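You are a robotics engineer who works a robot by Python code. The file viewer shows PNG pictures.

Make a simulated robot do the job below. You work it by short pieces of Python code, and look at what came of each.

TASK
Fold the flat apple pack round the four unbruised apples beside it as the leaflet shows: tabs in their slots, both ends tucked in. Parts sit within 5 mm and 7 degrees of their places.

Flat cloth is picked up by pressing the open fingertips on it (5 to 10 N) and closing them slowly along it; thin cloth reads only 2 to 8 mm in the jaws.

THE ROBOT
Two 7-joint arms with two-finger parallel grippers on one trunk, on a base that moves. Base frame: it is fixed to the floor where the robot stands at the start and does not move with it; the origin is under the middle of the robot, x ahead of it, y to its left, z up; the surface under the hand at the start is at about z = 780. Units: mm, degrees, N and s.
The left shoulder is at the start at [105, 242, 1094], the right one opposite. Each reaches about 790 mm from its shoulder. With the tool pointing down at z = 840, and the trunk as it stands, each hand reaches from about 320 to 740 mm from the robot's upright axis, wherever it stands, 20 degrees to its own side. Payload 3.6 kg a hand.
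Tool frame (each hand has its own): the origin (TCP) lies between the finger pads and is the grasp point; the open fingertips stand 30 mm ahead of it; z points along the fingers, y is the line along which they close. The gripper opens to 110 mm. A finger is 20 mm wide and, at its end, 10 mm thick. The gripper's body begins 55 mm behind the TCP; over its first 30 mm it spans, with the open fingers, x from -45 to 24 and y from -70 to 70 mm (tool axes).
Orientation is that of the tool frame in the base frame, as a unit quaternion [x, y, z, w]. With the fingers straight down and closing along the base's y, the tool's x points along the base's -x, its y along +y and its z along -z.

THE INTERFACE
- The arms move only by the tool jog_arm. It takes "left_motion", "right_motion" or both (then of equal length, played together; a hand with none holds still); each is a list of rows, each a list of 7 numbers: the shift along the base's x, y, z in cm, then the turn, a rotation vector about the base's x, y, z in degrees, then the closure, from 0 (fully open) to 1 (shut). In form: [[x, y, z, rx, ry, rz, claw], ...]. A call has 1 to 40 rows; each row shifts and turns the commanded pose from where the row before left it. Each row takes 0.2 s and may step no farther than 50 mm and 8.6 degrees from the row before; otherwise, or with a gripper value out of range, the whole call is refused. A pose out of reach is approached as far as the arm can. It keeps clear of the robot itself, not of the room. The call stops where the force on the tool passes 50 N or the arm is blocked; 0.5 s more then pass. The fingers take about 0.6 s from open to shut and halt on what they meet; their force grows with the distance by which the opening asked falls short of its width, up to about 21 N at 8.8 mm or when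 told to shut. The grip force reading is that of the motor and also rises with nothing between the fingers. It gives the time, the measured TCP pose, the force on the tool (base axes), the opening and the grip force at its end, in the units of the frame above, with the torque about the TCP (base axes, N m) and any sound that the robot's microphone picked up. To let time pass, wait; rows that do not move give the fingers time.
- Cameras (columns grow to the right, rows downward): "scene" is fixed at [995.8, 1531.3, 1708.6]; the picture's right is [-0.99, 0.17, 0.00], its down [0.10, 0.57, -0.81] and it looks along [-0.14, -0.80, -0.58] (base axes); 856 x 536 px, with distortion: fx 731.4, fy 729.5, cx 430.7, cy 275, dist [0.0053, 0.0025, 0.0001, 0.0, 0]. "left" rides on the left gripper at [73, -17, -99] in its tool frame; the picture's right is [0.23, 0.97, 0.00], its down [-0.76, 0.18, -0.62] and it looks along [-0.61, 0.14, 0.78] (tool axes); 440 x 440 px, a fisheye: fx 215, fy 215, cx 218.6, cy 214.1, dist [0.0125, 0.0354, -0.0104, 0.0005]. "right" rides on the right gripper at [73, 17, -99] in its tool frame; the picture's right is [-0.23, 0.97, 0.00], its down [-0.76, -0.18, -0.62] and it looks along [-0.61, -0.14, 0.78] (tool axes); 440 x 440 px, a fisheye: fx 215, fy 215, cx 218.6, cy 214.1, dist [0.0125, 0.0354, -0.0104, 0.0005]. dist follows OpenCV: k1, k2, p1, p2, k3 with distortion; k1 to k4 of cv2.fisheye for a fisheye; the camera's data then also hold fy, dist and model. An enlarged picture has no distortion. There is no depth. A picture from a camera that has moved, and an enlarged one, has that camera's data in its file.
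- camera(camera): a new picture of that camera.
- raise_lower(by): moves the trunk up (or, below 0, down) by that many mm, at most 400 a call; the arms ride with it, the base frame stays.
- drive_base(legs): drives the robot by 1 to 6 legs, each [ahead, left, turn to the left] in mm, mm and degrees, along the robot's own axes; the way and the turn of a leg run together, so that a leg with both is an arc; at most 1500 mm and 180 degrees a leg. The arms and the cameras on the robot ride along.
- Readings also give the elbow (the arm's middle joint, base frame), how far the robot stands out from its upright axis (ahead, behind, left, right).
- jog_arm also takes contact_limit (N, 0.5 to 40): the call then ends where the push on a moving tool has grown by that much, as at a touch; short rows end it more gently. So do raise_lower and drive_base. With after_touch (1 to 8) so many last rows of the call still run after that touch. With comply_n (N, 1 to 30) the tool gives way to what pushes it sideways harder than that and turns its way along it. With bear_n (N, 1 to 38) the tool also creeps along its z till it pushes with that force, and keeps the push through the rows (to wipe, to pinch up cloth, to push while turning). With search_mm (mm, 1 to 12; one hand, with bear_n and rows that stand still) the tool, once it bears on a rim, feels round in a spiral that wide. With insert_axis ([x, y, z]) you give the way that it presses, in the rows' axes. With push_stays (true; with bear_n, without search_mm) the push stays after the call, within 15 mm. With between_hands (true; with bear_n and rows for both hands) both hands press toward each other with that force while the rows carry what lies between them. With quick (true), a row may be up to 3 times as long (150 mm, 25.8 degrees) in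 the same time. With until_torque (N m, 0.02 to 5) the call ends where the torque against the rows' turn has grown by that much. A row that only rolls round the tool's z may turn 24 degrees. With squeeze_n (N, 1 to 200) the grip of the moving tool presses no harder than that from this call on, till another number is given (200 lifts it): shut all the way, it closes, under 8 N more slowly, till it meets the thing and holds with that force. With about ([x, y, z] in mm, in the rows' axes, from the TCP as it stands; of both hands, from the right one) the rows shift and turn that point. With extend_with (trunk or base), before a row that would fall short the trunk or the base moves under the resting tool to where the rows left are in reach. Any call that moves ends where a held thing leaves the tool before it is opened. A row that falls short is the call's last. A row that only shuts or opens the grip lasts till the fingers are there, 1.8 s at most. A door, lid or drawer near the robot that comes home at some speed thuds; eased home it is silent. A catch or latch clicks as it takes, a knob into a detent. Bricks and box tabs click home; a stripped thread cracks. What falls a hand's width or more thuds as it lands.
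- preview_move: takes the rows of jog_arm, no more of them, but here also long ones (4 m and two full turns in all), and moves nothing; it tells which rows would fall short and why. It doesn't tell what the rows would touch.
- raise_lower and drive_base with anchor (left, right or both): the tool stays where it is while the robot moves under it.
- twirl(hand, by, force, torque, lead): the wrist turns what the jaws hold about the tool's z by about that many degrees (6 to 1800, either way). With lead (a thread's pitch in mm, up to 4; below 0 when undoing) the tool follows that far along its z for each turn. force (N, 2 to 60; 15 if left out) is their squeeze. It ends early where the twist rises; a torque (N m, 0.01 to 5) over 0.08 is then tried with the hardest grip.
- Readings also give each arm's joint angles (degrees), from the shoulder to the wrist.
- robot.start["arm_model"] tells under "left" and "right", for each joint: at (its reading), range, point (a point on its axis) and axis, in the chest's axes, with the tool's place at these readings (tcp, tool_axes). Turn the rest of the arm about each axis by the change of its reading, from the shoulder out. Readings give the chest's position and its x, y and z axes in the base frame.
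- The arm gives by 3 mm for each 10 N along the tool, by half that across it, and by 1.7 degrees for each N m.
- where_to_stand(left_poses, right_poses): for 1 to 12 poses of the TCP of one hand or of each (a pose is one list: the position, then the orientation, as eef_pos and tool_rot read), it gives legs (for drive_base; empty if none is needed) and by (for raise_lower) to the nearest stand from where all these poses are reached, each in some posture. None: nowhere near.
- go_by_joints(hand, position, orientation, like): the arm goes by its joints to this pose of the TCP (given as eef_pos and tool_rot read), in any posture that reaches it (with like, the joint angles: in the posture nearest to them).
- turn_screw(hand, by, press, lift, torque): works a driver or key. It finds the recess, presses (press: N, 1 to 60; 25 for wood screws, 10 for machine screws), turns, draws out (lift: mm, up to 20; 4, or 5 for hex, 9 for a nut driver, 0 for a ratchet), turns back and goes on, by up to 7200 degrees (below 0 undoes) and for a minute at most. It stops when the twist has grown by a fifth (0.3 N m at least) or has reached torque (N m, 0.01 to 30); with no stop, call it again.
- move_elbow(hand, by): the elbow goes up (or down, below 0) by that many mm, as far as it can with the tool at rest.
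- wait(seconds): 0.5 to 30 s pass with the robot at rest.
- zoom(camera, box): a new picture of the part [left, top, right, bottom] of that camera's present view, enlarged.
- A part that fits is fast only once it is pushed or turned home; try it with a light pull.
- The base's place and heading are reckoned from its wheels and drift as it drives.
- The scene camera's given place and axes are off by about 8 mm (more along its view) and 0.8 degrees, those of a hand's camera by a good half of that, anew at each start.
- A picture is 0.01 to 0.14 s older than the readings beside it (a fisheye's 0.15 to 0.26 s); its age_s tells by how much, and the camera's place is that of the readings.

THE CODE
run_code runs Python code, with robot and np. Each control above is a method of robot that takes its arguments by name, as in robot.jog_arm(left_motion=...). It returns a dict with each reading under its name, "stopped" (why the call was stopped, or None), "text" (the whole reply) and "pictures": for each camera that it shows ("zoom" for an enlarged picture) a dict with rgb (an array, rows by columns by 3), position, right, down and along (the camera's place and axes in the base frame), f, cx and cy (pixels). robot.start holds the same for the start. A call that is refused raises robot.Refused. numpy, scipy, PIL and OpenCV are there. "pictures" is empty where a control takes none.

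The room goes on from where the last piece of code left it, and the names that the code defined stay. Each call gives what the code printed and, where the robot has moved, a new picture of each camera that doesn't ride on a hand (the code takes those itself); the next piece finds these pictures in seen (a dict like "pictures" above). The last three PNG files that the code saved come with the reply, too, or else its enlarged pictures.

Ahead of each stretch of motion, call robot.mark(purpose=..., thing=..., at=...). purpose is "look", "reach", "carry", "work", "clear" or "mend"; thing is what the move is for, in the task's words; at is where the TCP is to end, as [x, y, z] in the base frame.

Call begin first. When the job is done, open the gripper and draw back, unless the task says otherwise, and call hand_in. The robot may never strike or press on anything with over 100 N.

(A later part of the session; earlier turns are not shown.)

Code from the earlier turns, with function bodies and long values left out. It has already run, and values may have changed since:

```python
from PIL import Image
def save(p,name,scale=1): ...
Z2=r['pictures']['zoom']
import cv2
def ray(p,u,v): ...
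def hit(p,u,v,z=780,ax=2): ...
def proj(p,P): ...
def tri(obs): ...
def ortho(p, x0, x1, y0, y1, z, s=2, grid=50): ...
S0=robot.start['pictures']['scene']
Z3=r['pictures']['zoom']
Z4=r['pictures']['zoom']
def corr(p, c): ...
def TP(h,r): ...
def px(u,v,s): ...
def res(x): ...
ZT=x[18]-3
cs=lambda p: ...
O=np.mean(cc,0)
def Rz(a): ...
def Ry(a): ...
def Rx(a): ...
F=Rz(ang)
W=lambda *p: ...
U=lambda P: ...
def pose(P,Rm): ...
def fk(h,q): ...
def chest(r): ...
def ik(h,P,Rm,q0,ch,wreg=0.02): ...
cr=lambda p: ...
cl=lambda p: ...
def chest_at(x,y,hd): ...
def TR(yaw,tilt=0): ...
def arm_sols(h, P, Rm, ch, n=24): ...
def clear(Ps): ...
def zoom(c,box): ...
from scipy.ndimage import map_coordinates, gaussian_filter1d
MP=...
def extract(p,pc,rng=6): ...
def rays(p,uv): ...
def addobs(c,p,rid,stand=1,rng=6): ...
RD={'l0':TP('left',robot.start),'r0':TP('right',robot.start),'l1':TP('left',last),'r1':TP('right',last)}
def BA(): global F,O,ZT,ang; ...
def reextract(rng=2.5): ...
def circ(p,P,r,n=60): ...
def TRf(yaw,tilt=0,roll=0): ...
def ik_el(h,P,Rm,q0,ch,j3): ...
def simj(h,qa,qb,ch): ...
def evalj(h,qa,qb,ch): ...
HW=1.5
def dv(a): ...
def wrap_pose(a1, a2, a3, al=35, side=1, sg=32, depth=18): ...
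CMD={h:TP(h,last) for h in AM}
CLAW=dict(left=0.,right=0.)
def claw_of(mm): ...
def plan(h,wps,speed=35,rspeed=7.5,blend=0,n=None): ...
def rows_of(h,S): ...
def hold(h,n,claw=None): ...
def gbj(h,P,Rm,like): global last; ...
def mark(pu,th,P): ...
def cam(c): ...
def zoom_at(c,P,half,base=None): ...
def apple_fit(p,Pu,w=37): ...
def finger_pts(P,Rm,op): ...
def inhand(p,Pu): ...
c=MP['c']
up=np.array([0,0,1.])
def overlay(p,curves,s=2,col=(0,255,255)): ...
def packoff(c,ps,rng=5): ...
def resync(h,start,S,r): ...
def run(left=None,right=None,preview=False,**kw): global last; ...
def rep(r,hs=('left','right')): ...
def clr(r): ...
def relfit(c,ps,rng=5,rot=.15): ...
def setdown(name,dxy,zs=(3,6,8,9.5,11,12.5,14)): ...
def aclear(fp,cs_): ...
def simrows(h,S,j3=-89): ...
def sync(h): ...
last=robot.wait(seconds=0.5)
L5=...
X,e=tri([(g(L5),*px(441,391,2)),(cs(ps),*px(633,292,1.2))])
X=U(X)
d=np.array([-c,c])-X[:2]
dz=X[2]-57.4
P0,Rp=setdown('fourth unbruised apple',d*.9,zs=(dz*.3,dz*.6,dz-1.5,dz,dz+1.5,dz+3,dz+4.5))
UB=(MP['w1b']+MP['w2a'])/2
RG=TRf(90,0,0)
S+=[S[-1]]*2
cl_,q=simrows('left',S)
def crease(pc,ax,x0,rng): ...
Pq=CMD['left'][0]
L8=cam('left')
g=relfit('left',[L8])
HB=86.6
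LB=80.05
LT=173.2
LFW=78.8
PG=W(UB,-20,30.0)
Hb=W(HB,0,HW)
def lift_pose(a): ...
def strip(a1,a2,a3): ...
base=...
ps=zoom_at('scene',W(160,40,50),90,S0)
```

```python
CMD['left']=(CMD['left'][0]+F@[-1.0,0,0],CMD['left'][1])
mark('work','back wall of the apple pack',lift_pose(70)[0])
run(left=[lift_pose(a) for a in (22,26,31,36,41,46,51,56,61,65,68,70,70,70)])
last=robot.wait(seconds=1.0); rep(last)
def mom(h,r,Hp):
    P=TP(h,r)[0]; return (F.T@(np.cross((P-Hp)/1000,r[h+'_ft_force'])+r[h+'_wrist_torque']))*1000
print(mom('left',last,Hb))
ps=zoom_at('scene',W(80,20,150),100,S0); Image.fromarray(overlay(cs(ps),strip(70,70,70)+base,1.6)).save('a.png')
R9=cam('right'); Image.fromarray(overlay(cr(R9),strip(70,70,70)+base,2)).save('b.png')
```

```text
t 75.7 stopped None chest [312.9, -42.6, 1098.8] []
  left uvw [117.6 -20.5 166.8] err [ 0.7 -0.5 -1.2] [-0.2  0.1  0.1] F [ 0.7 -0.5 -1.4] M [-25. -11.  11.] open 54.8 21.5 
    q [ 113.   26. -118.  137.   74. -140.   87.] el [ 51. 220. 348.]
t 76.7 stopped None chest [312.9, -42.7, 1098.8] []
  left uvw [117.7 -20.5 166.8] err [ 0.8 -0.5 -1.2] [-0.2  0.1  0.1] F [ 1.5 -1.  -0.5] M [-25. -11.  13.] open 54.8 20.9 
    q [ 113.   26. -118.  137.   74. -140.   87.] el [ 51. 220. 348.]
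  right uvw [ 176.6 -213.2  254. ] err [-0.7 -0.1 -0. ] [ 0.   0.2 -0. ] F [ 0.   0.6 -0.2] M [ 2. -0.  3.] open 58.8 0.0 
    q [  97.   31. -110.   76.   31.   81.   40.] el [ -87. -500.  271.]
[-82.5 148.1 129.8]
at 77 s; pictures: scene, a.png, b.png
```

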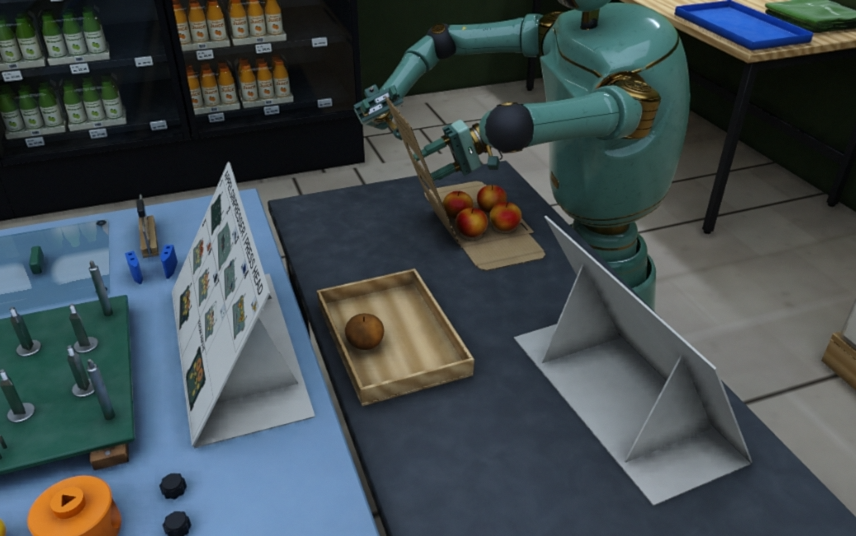

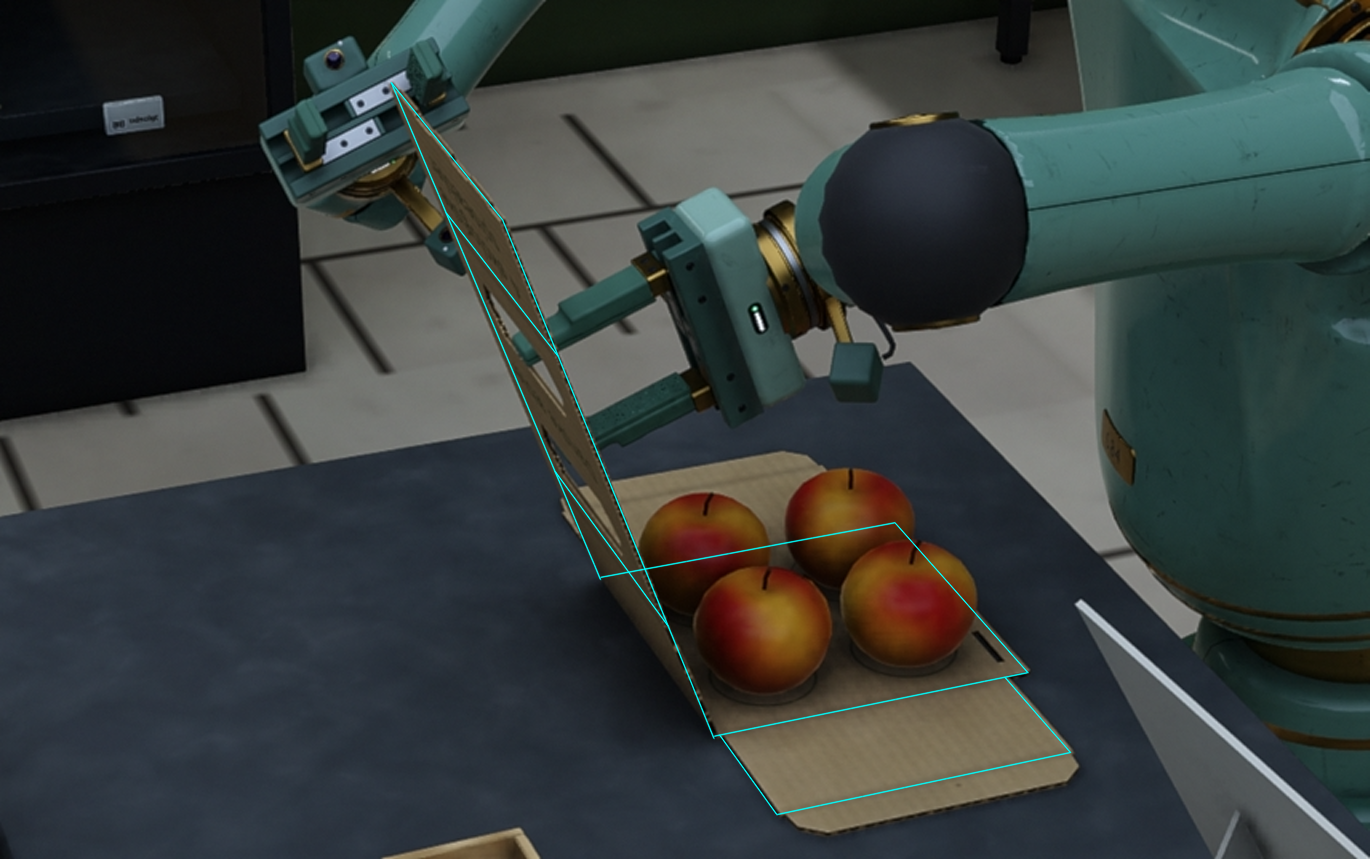

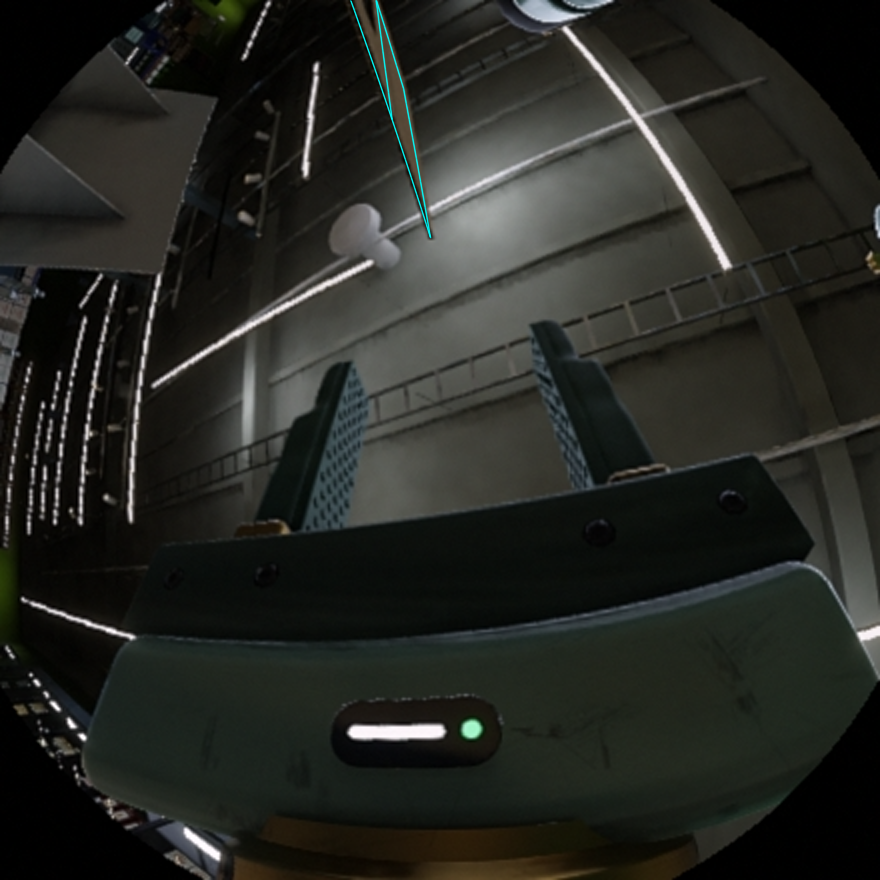

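```python
def wp(a1,a2,a3,claw=1.0): return (*wrap_pose(a1,a2,a3,side=-1,sg=32,depth=16),claw)
Pg,Rg,_=wp(70,70,70)
mark('reach','front wall of the apple pack',Pg)
S=plan('right',[(Pg+F@[0,-35,0],Rg,claw_of(32)),(Pg,Rg,claw_of(24))],speed=[32,18]); S+=[S[-1]]*2
if 'short' not in run(right=S,preview=True): run(right=S)
R9=cam('right'); p9=zoom_at('right',Pg+Rg[:,2]*25,70,R9)
Image.fromarray(np.hstack([overlay(cr(R9),[],2),overlay(cr(p9),strip(70,70,70),2)])).save('b.png')
CH=chest(last)
def end_pose(sg,tipv,tipw,lean,u0=0,camfar=True,intilt=0):
    z=np.array([0,-sg*np.sin(np.radians(lean)),-np.cos(np.radians(lean))]); x=np.array([1. if camfar else -1.,0,0]); y=np.cross(z,x); Rm=np.stack([x,y,z],1)@Ry(intilt*(1 if camfar else -1))
    return W(np.array([u0,sg*tipv,tipw])-30*Rm[:,2]),F@Rm
for h,sg in (('left',1),('right',-1)):
  for cf in (True,False):
    q=np.array([115,45,-110,125,120,-85,-85 if cf else 95.]) if h=='left' else np.array([100,40,-110,110,-110,80,60 if cf else -120.])
    print(h,cf)
    for a in ((170,100,0),(170,0,3),(165,38,50),(155,50,-18),(105,70,54)):
        P,Rm=end_pose(sg,*a,u0=-20,camfar=cf); q,e,Ps=ik_el(h,P,Rm,q,CH,-115); print('  ',a,q.round(0),round(e,1),U(Ps[3]).round(0),U(Ps[5]).round(0),round(clear(Ps)))
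```

```text
8 rows: every row is in reach
t 78.7 stopped None chest [313.9, -42.4, 1098.2] []
  right uvw [177.4 -94.4 255.6] err [-0.9  0.3  2.3] [0.2 0.3 0.1] F [-0.2  0.7 -0.3] M [-2. -2.  1.] open 23.0 0.0 
    q [  94.   18. -106.   76.   40.   69.   34.] el [ -57. -438.  255.]
left True
   (170, 100, 0) [ 132.   77. -119.  141.  128. -103.  -76.] 15.2 [-110.  436.  348.] [  3. 171. 320.] 165
   (170, 0, 3) [ 105.   79. -116.  141.   97.  -85.  -81.] 2.4 [-115.  440.  304.] [-17. 182. 219.] 140
   (165, 38, 50) [  99.  102. -115.  127.  143.  -53. -162.] 0.0 [-240.  472.  306.] [-20. 333. 179.] 75
   (155, 50, -18) [ 115.   55. -116.  141.  120. -113.  -47.] 3.9 [-16. 363. 340.] [-15.  85. 258.] 118
   (105, 70, 54) [ 102.   98. -115.  134.  139.  -46. -154.] 0.0 [-215.  470.  303.] [-20. 283. 199.] 117
left False
   (170, 100, 0) [ 132.   76. -119.  141.  128. -103.  104.] 15.2 [-110.  436.  348.] [  3. 171. 320.] 165
   (170, 0, 3) [ 105.   79. -116.  141.   97.  -85.   99.] 2.5 [-115.  440.  304.] [-17. 182. 219.] 140
   (165, 38, 50) [  99.  102. -115.  127.  143.  -53.   18.] 0.0 [-240.  472.  306.] [-20. 333. 179.] 75
   (155, 50, -18) [ 115.   55. -116.  141.  120. -113.  133.] 3.9 [-16. 363. 340.] [-15.  85. 258.] 118
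   (105, 70, 54) [ 102.   98. -115.  134.  139.  -46.   26.] 0.0 [-215.  470.  303.] [-20. 283. 199.] 117
right True
   (170, 100, 0) [ 130.   16. -115.  120.  -96.   75.   63.] 0.0 [ -74. -428.  441.] [ -20. -170.  320.] 584
   (170, 0, 3) [ 110.   19. -115.  118. -117.   76.   68.] 0.0 [ -53. -445.  335.] [ -20. -182.  220.] 586
   (165, 38, 50) [ 102.   48. -115.  121.  -72.   31.   28.] 0.0 [-149. -566.  293.] [ -20. -334.  179.] 736
   (155, 50, -18) [ 121.    0. -115.  109. -109.   95.   64.] 0.0 [ -36. -344.  392.] [-20. -87. 259.] 496
   (105, 70, 54) [ 105.   39. -115.  123.  -72.   23.   41.] 0.0 [-113. -535.  307.] [ -20. -283.  199.] 686
right False
   (170, 100, 0) [ 130.   16. -115.  120.  -96.   75. -117.] 0.0 [ -73. -428.  441.] [ -20. -170.  320.] 584
   (170, 0, 3) [ 110.   19. -115.  118. -117.   76. -112.] 0.0 [ -53. -445.  335.] [ -20. -182.  220.] 586
   (165, 38, 50) [ 102.   48. -115.  121.  -72.   31. -152.] 0.0 [-149. -566.  293.] [ -20. -334.  179.] 735
   (155, 50, -18) [ 121.    0. -115.  109. -109.   95. -116.] 0.0 [ -36. -344.  392.] [-20. -87. 259.] 496
   (105, 70, 54) [ 105.   39. -115.  123.  -72.   23. -139.] 0.0 [-113. -535.  307.] [ -20. -283.  199.] 686
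at 79 s; pictures: scene, b.png
```

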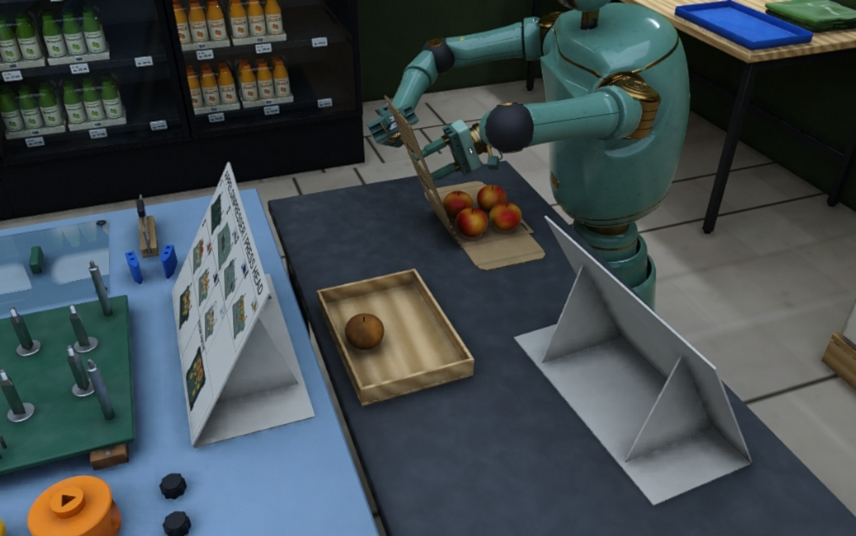

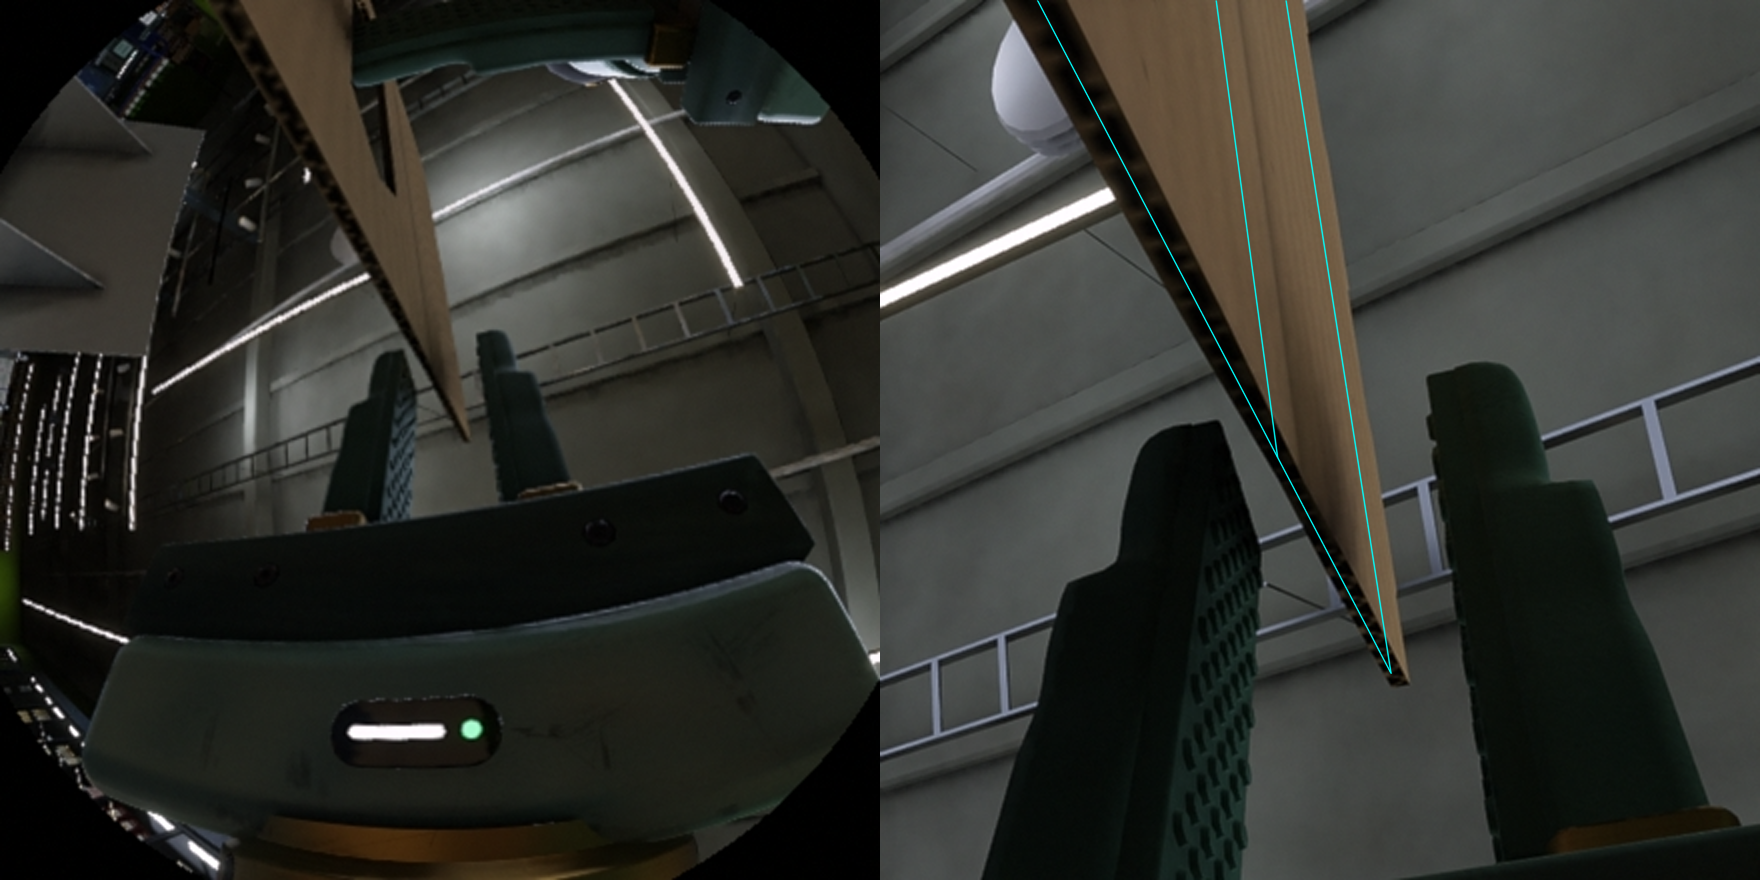

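```python
mark('reach','front wall of the apple pack',Pg)
run(right=[(Pg,Rg,claw_of(14)),(Pg,Rg,1.0)],squeeze_n=200)
print(last['right_opening'])
R9=cam('right'); p9=zoom_at('right',Pg+Rg[:,2]*25,70,R9); Image.fromarray(overlay(cr(p9),strip(70,70,70),2)).save('b.png')
Pl,Rl=CMD['left']
def from_wrist(wr,Rm): return W(wr)+190*Rm[:,2]
Ra=F@Ry(-35)@F.T@TRf(95); Rb=F@Ry(-12)@F.T@TRf(125); Rc=TRf(180)
wps=[(Pl-14*Rl[:,2],Rl,claw_of(72)),(from_wrist([-25,-10,325],Ra),Ra,claw_of(50)),(from_wrist([20,75,335],Rb),Rb,claw_of(40)),(from_wrist([50,200,315],Rc),Rc,claw_of(40))]
CLAW['left']=claw_of(72)
S=[(Pl,Rl,claw_of(62)),(Pl,Rl,claw_of(72))]+plan('left',wps,speed=[10,35,40,40],rspeed=8,blend=.6)
cl_,q=simrows('left',S,-115); print(cl_,q)
if 0.3<last['right_opening']<5 and min(cl_)>80 and 'short' not in run(left=S,preview=True):
    mark('clear','top panel of the apple pack',wps[-1][0])
    run(left=S); rep(last,('right',))
ps=zoom_at('scene',W(80,20,150),100,S0); Image.fromarray(overlay(cs(ps),strip(70,70,70)+base,1.6)).save('a.png')
```

```text
t 79.7 stopped None chest [313.9, -42.5, 1098.2] []
  right uvw [177.4 -94.2 255.9] err [-0.9  0.5  2.6] [-0.   0.  -0.1] F [ 0.6 -0.8  0.2] M [ 6. -3. -2.] open 2.3 20.4 
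    q [  94.   18. -106.   76.   40.   69.   34.] el [ -56. -438.  254.]
2.3
[192, 192, 194, 199, 211, 220, 226, 228, 221, 207, 193, 179, 169, 162, 159, 156, 153, 151, 148, 145, 142] [ 127.   78. -115.  130.  124. -103.   93.]
21 rows: every row is in reach
t 84.8 stopped None chest [312.2, -42.4, 1100.6] []
  left uvw [ 48.2 199.5 123.8] err [-1.8 -0.5 -1.2] [-0.2 -0.1  0. ] F [-0.4  0.3  0.6] M [-2.  2.  0.] open 40.6 0.0 
    q [ 116.   79. -103.  130.  124. -105.   95.] el [-115.  441.  325.]
t 84.8 stopped None chest [312.2, -42.4, 1100.6] []
  right uvw [177.  -94.  255.9] err [-1.2  0.8  2.6] [-0.   0.  -0.1] F [-0.2  0.3  0.3] M [-2. -3.  2.] open 2.3 20.7 
    q [  94.   18. -106.   76.   40.   70.   34.] el [ -54. -437.  258.]
at 85 s; pictures: scene, b.png, a.png
```

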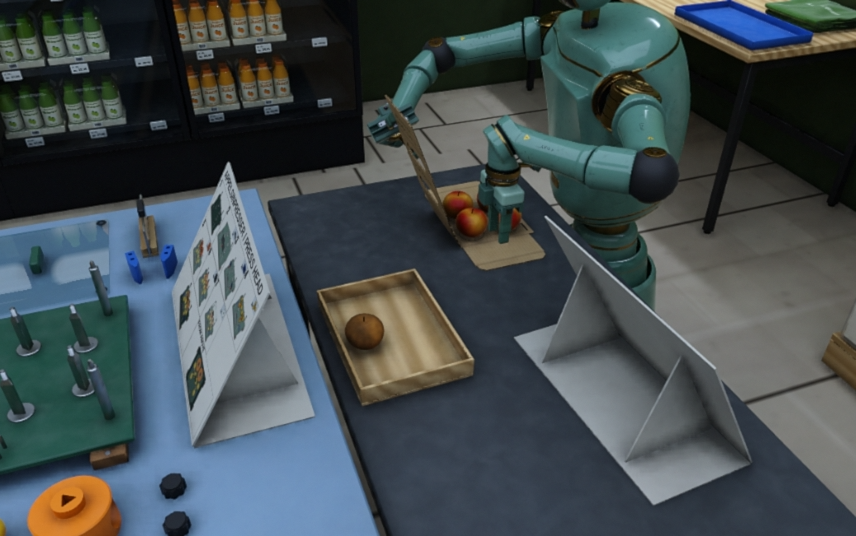

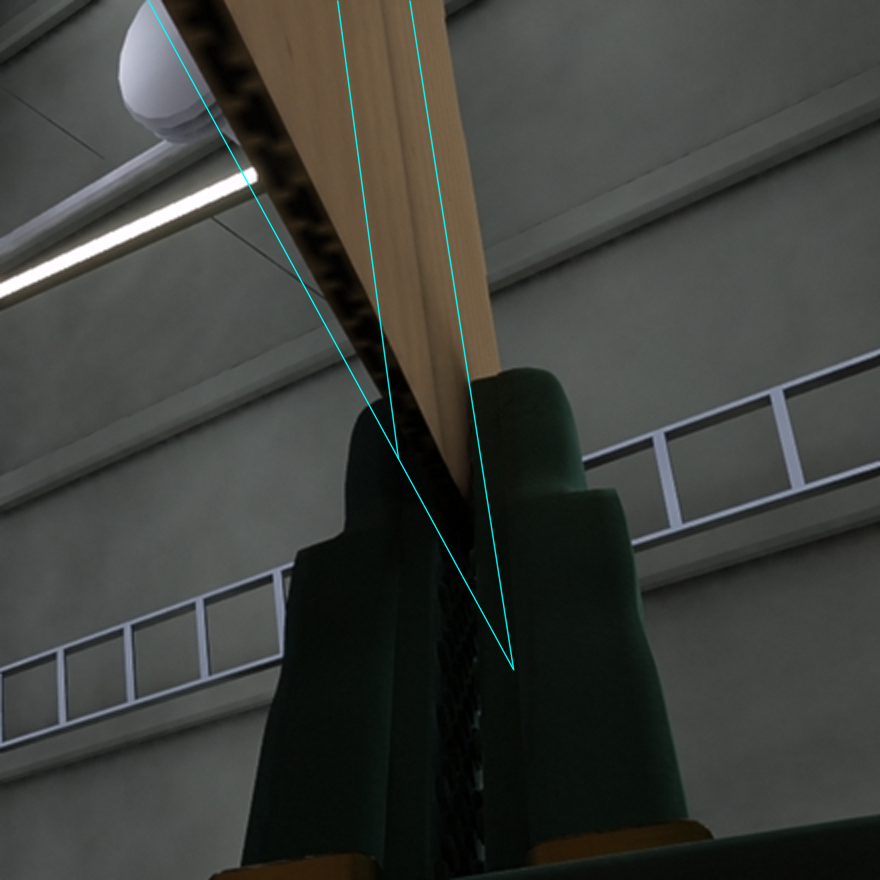

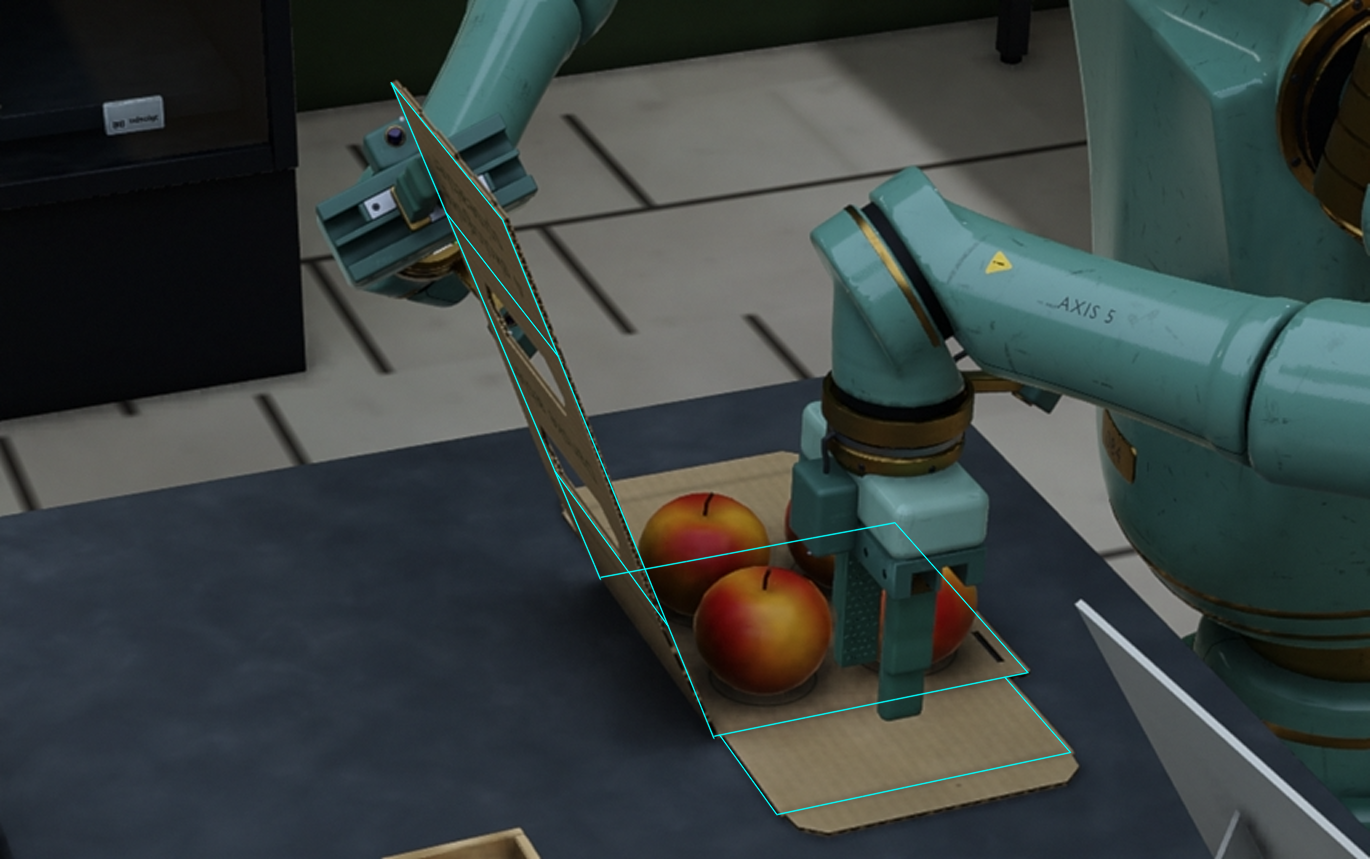

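```python
def wrap_rows(keys,step=6.5,still=2):
    keys=np.array(keys,float); d=np.abs(np.diff(keys,axis=0)).max(1)/step; t=np.concatenate([[0],np.cumsum(d)]); n=int(np.ceil(t[-1]+1)); w=np.ones(n); w[0]=w[-1]=.5; ts=np.cumsum(w)/w.sum()*t[-1]
    S=[wp(*[np.interp(x,t,keys[:,k]) for k in range(3)]) for x in ts]; return S+[S[-1]]*still
t=run(right=wrap_rows([(70,70,70),(88,98,98),(90,130,130),(90,174,174),(90,174,270),(90,180,270)],8,0),preview=True)
if 'short' not in t:
    mark('work','back wall and top of the apple pack',wp(90,174,174)[0])
    run(right=wrap_rows([(70,70,70),(88,98,98),(90,135,135)],5.5))
ps=zoom_at('scene',W(10,20,120),85,S0); Image.fromarray(overlay(cs(ps),strip(90,135,135)+base,1.6)).save('a.png')
```

```text
27 rows: every row is in reach
t 88.0 stopped None chest [312.1, -42.8, 1100.2] []
  right uvw [-47.9 -95.1 214.1] err [-1.5 -0.4 -0.3] [ 0.1  0.2 -0.1] F [-0.6 -2.6  1.9] M [-3.  2.  0.] open 2.3 20.7 
    q [  86.   30. -102.  104.   -1.   72.  -16.] el [ -98. -497.  226.]
at 88 s; pictures: scene, a.png
```

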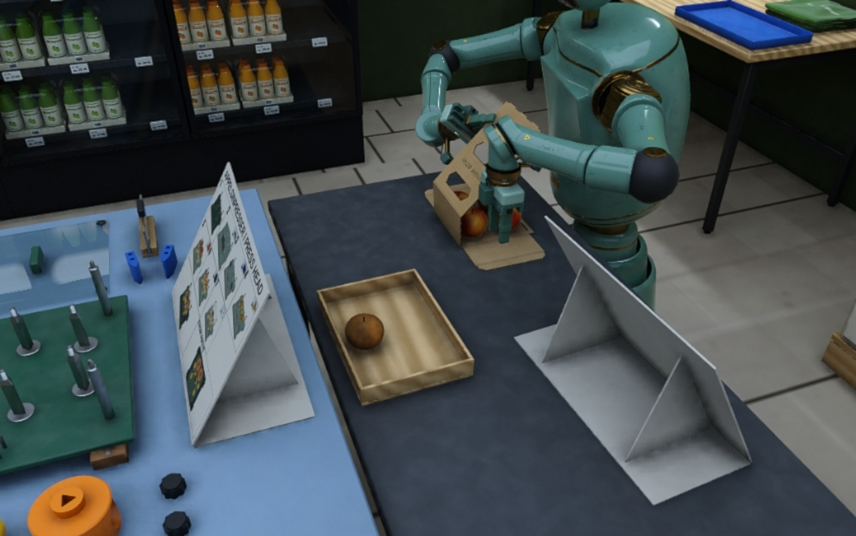

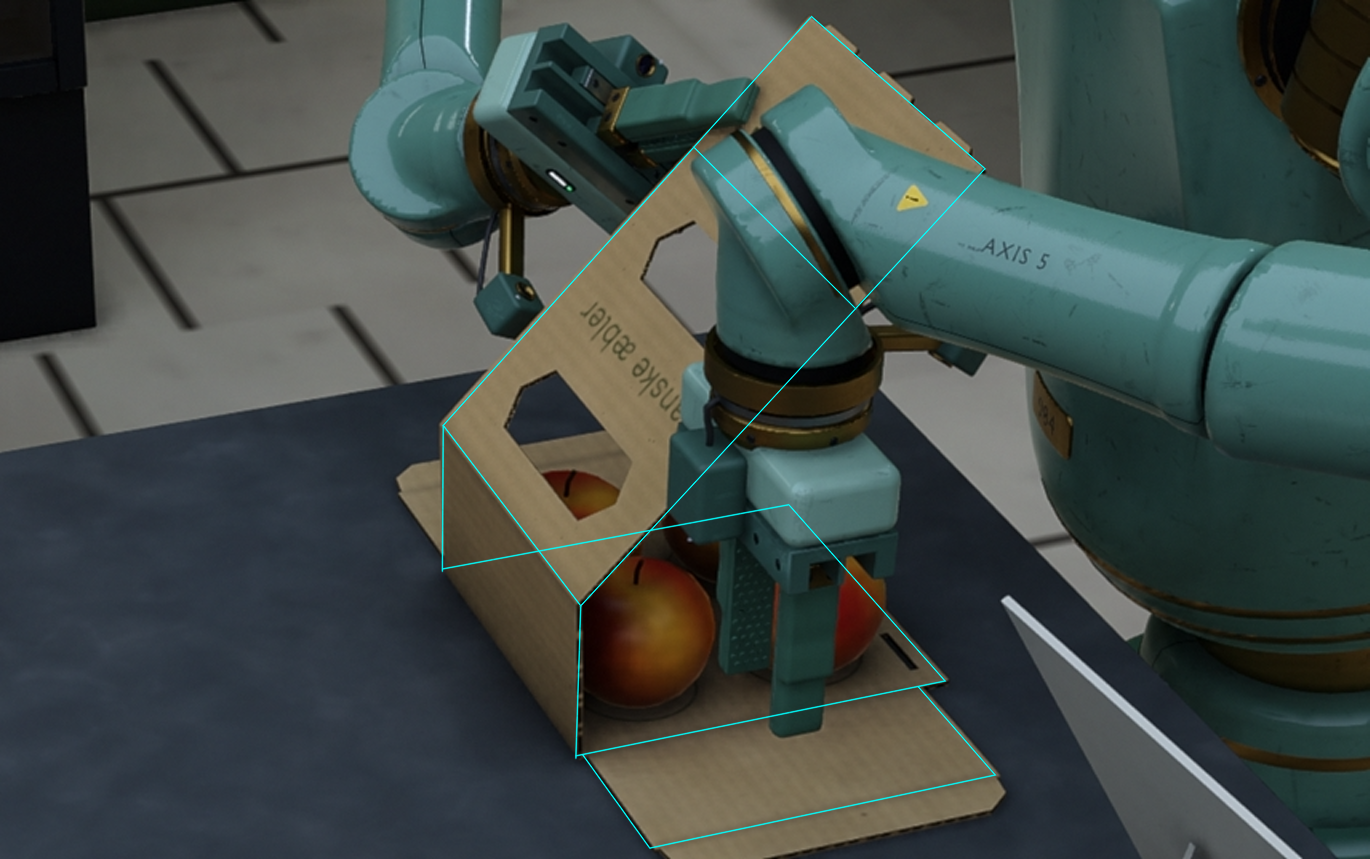

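```python
mark('work','top and front wall of the apple pack',wp(90,177.5,270)[0])
run(right=wrap_rows([(90,135,135),(90,174,176),(90,175,268),(90,177.5,270)],6.5,3))
ps=zoom_at('scene',W(-60,60,25),36,S0); Image.fromarray(overlay(cs(ps),strip(90,177.5,270)+base,1.6)).save('a.png')
L9=cam('left'); p9=zoom_at('left',W(-87,70,10),40,L9)
Image.fromarray(np.hstack([overlay(cl(L9),strip(90,177.5,270)+base,2),overlay(cl(p9),[],2)])).save('b.png')
R9=cam('right'); pr=zoom_at('right',W(-87,-70,10),45,R9)
Image.fromarray(np.hstack([overlay(cr(R9),strip(90,177.5,270)+base,2),overlay(cr(pr),[],2)])).save('c.png')
```

```text
t 93.0 stopped None chest [312.3, -42.2, 1100.2] []
  right uvw [-88.  -94.1  73.7] err [-1.6  0.7 -0.6] [ 0.4  0.6 -0. ] F [-0.2  1.6  0.7] M [26. 11. -6.] open 2.3 21.1 
    q [ 125.   16. -144.  133.  -58.  -20.  -30.] el [ -64. -437.  403.]
at 93 s; pictures: scene, a.png, b.png, c.png
```

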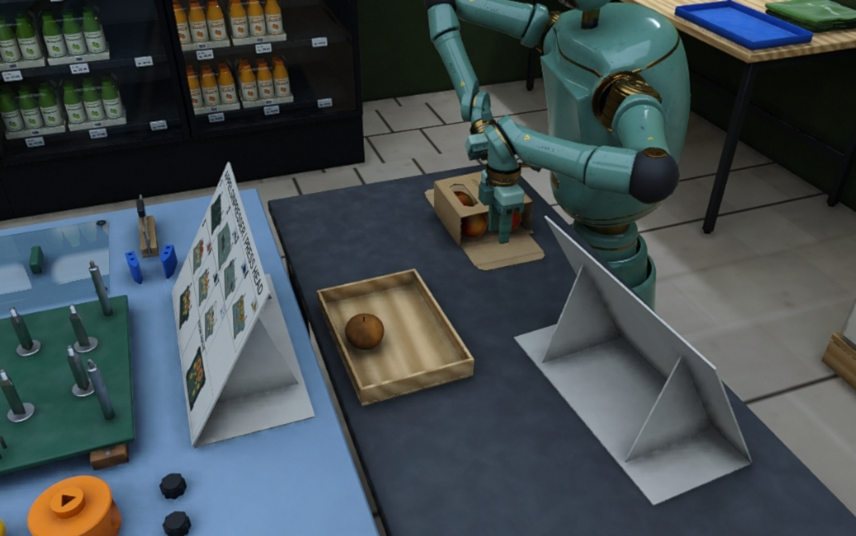

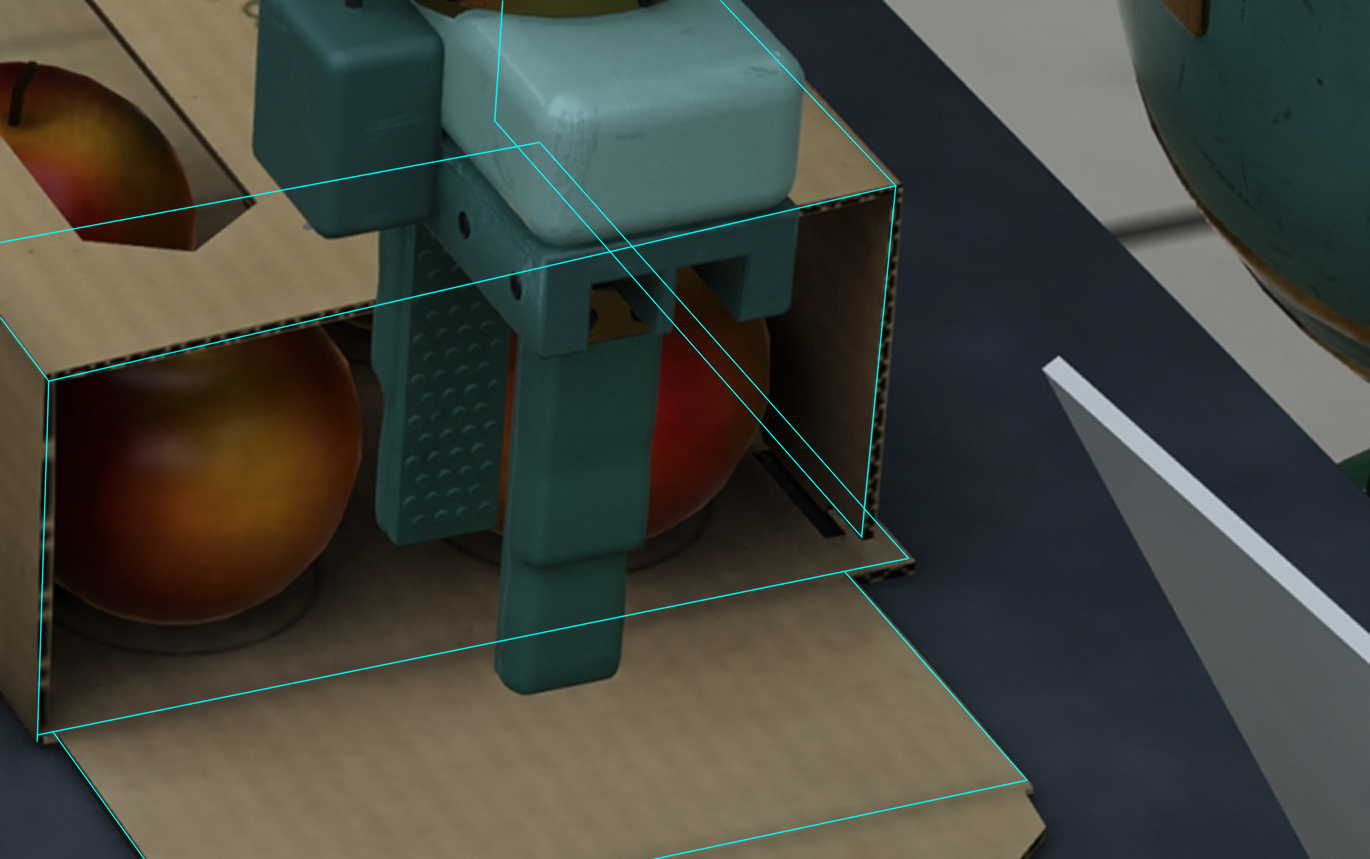

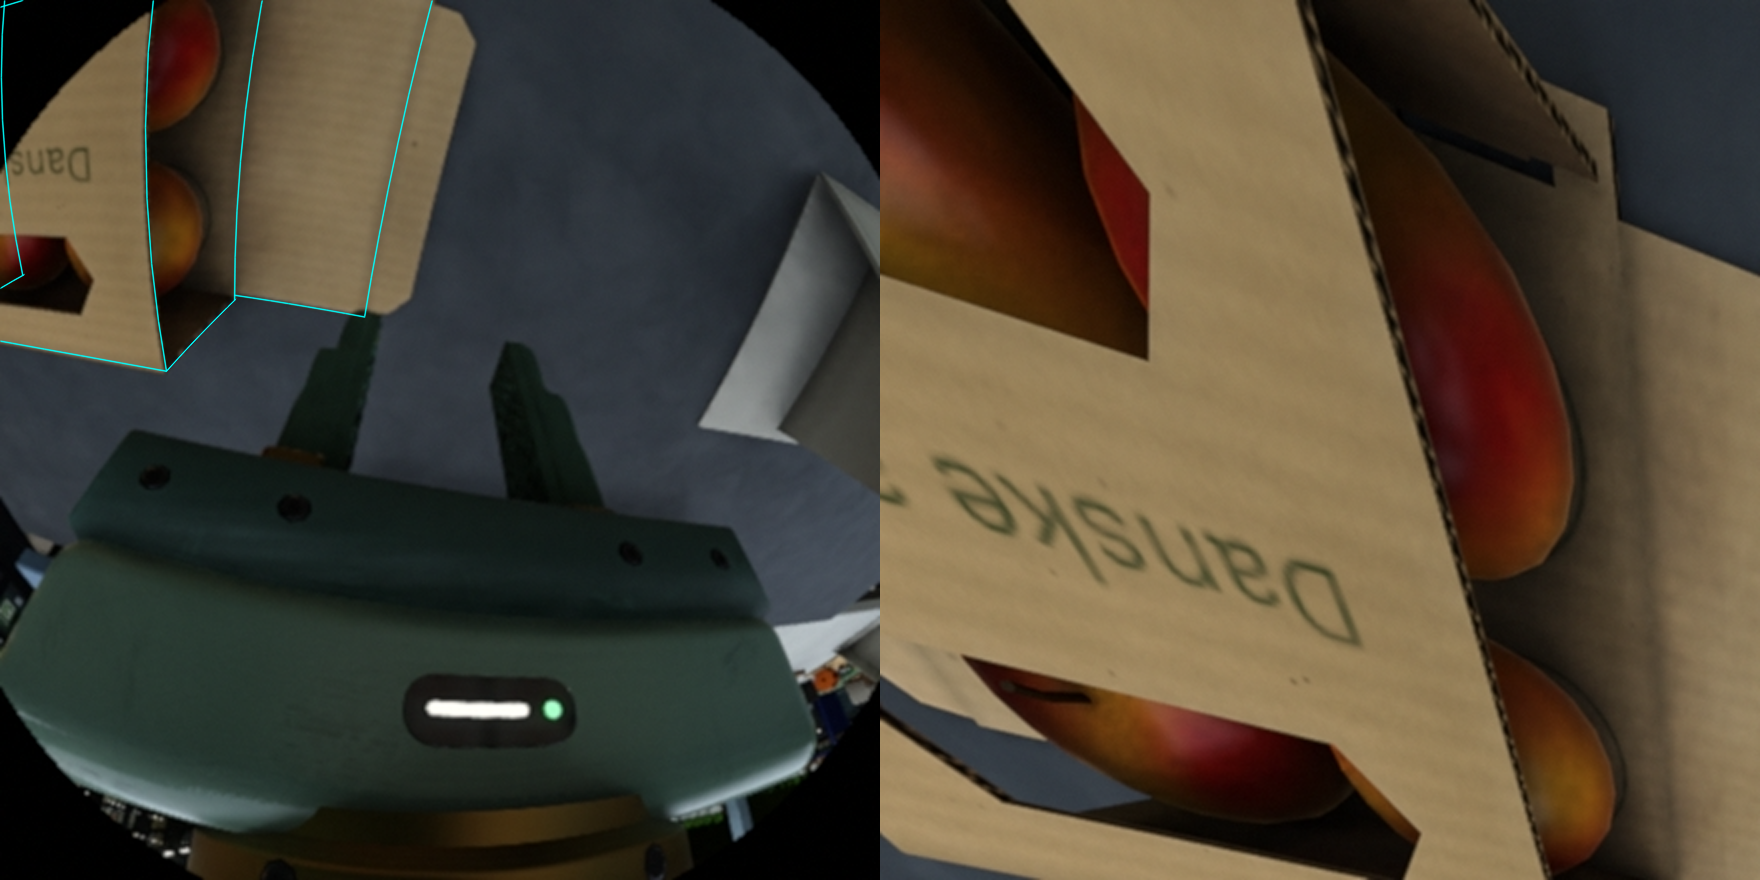

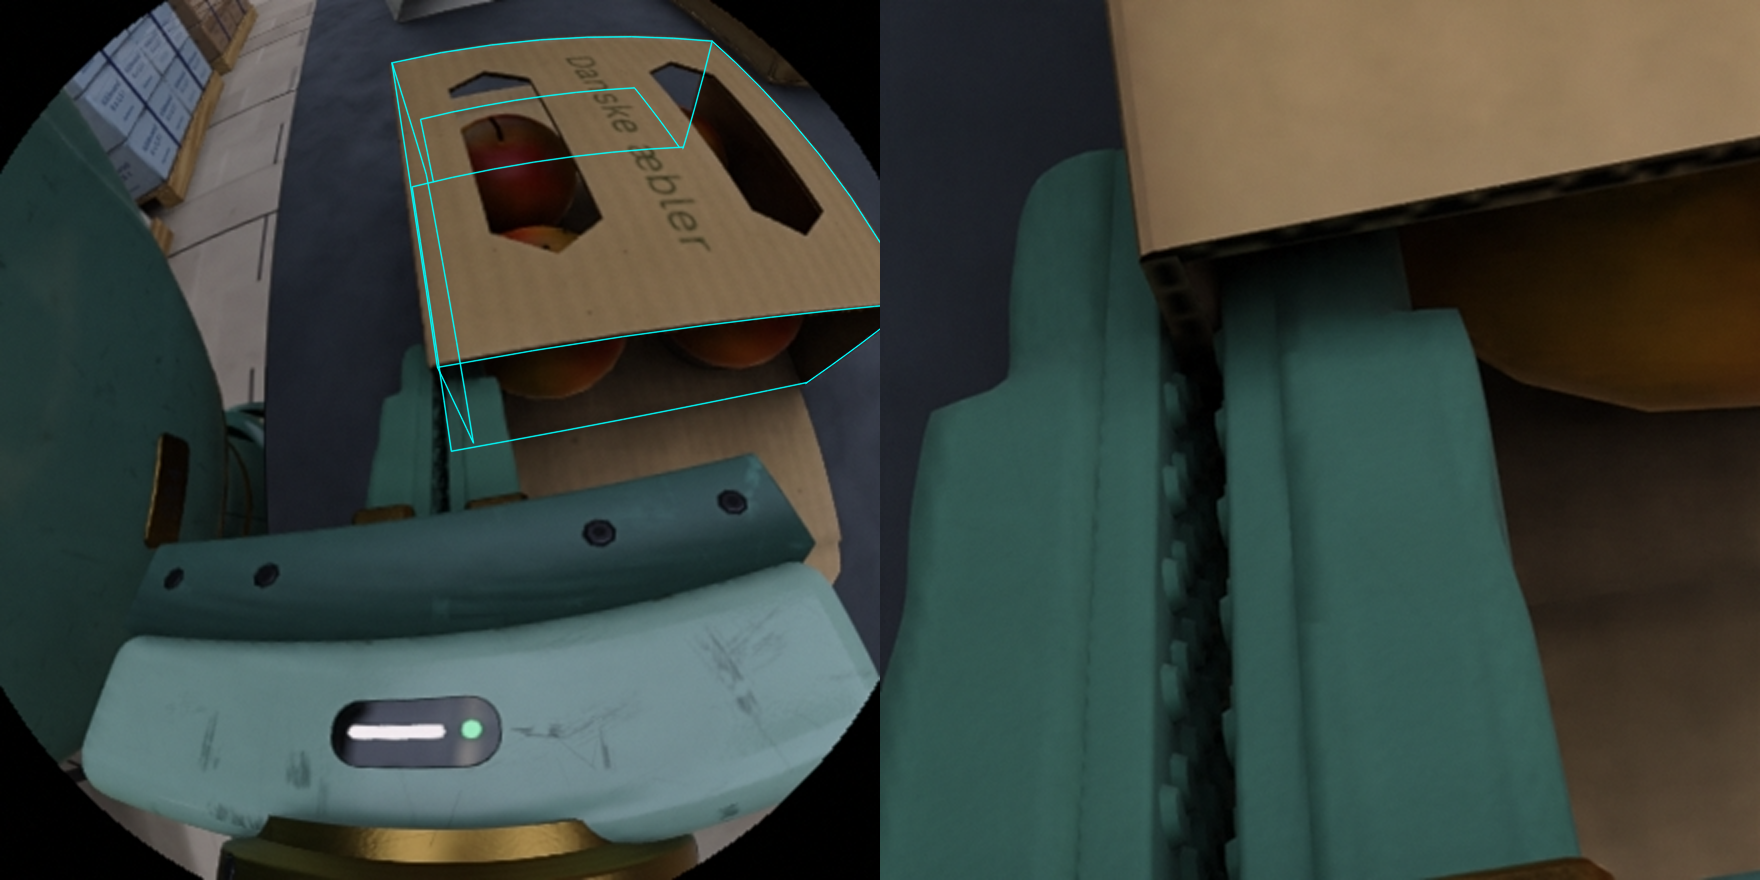

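```python
def bright(p,gm=.55):
    q=dict(p); q['rgb']=(255*(p['rgb']/255.)**gm).astype(np.uint8); return q
ps=zoom_at('scene',W(-85,70,12),12,S0); p9=zoom('left',[112,0,136,16])
pl=zoom_at('left',W(-87,70,10),40,L9)
a=overlay(bright(cs(ps)),[],1.5); Image.fromarray(a).save('a.png')
b=cv2.resize(bright(pl)['rgb'][0:140,250:400],None,fx=6,fy=6,interpolation=cv2.INTER_CUBIC); Image.fromarray(b).save('b.png')
```

```text
at 93 s; pictures: a.png, b.png
```

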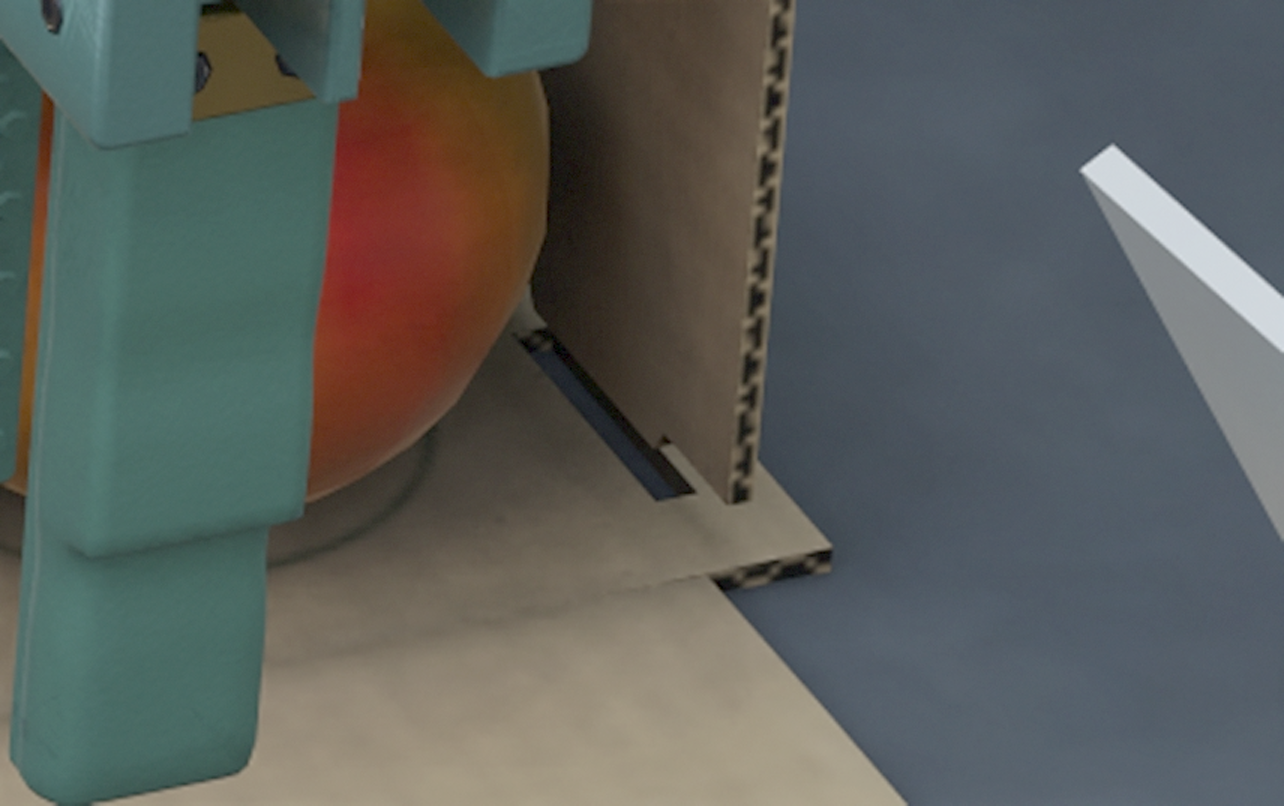

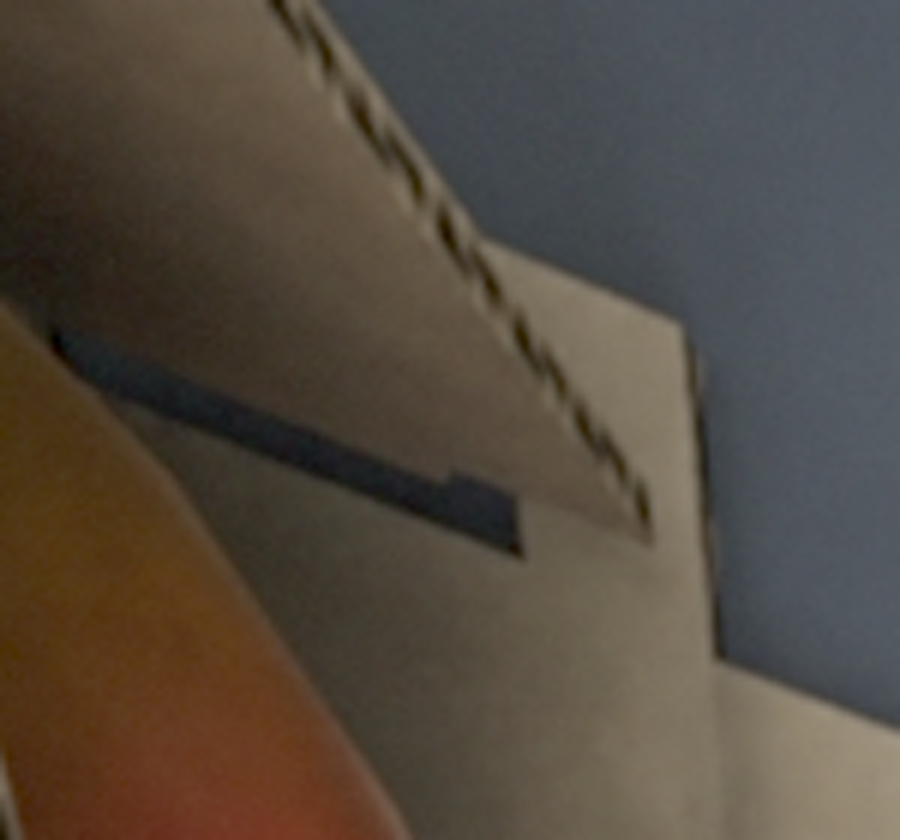

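```python
def hitv(p,u,v,vv,ax=1):
    d=F.T@ray(p,u,v); o=U(p['position']); return o+d*(vv-o[ax])/d[ax]
with np.printoptions(precision=2):
    pc=cs(ps); nL=U(hit(pc,*px(832,546,1.5),ZT+3)); print('scene corner',nL,'slot',U(hit(pc,*px(657,501,1.5),ZT+3)),U(hit(pc,*px(697,492,1.5),ZT+3)),'wall',hitv(pc,*px(727,506,1.5),nL[1]),hitv(pc,*px(753,500,1.5),nL[1]),hitv(pc,*px(799,0,1.5),nL[1]))
    pc=cl(pl); f=lambda u,v: px(u,v,6)+[250,0]; nL=U(hit(pc,*f(682,324),ZT+3)); print('left corner',nL,'slot',U(hit(pc,*f(523,557),ZT+3)),'wall',hitv(pc,*f(655,549),nL[1]))
```

```text
scene corner [-97.94  88.15   3.  ] slot [-85.15  74.64   3.  ] [-89.69  74.48   3.  ] wall [-85.61  88.15  10.39] [-88.47  88.15  10.48] [-88.12  88.15  68.35]
left corner [-97.32  87.27   3.  ] slot [-84.5   73.38   3.  ] wall [-84.76  87.27  11.1 ]
at 93 s; pictures: none, as the robot has not moved
```

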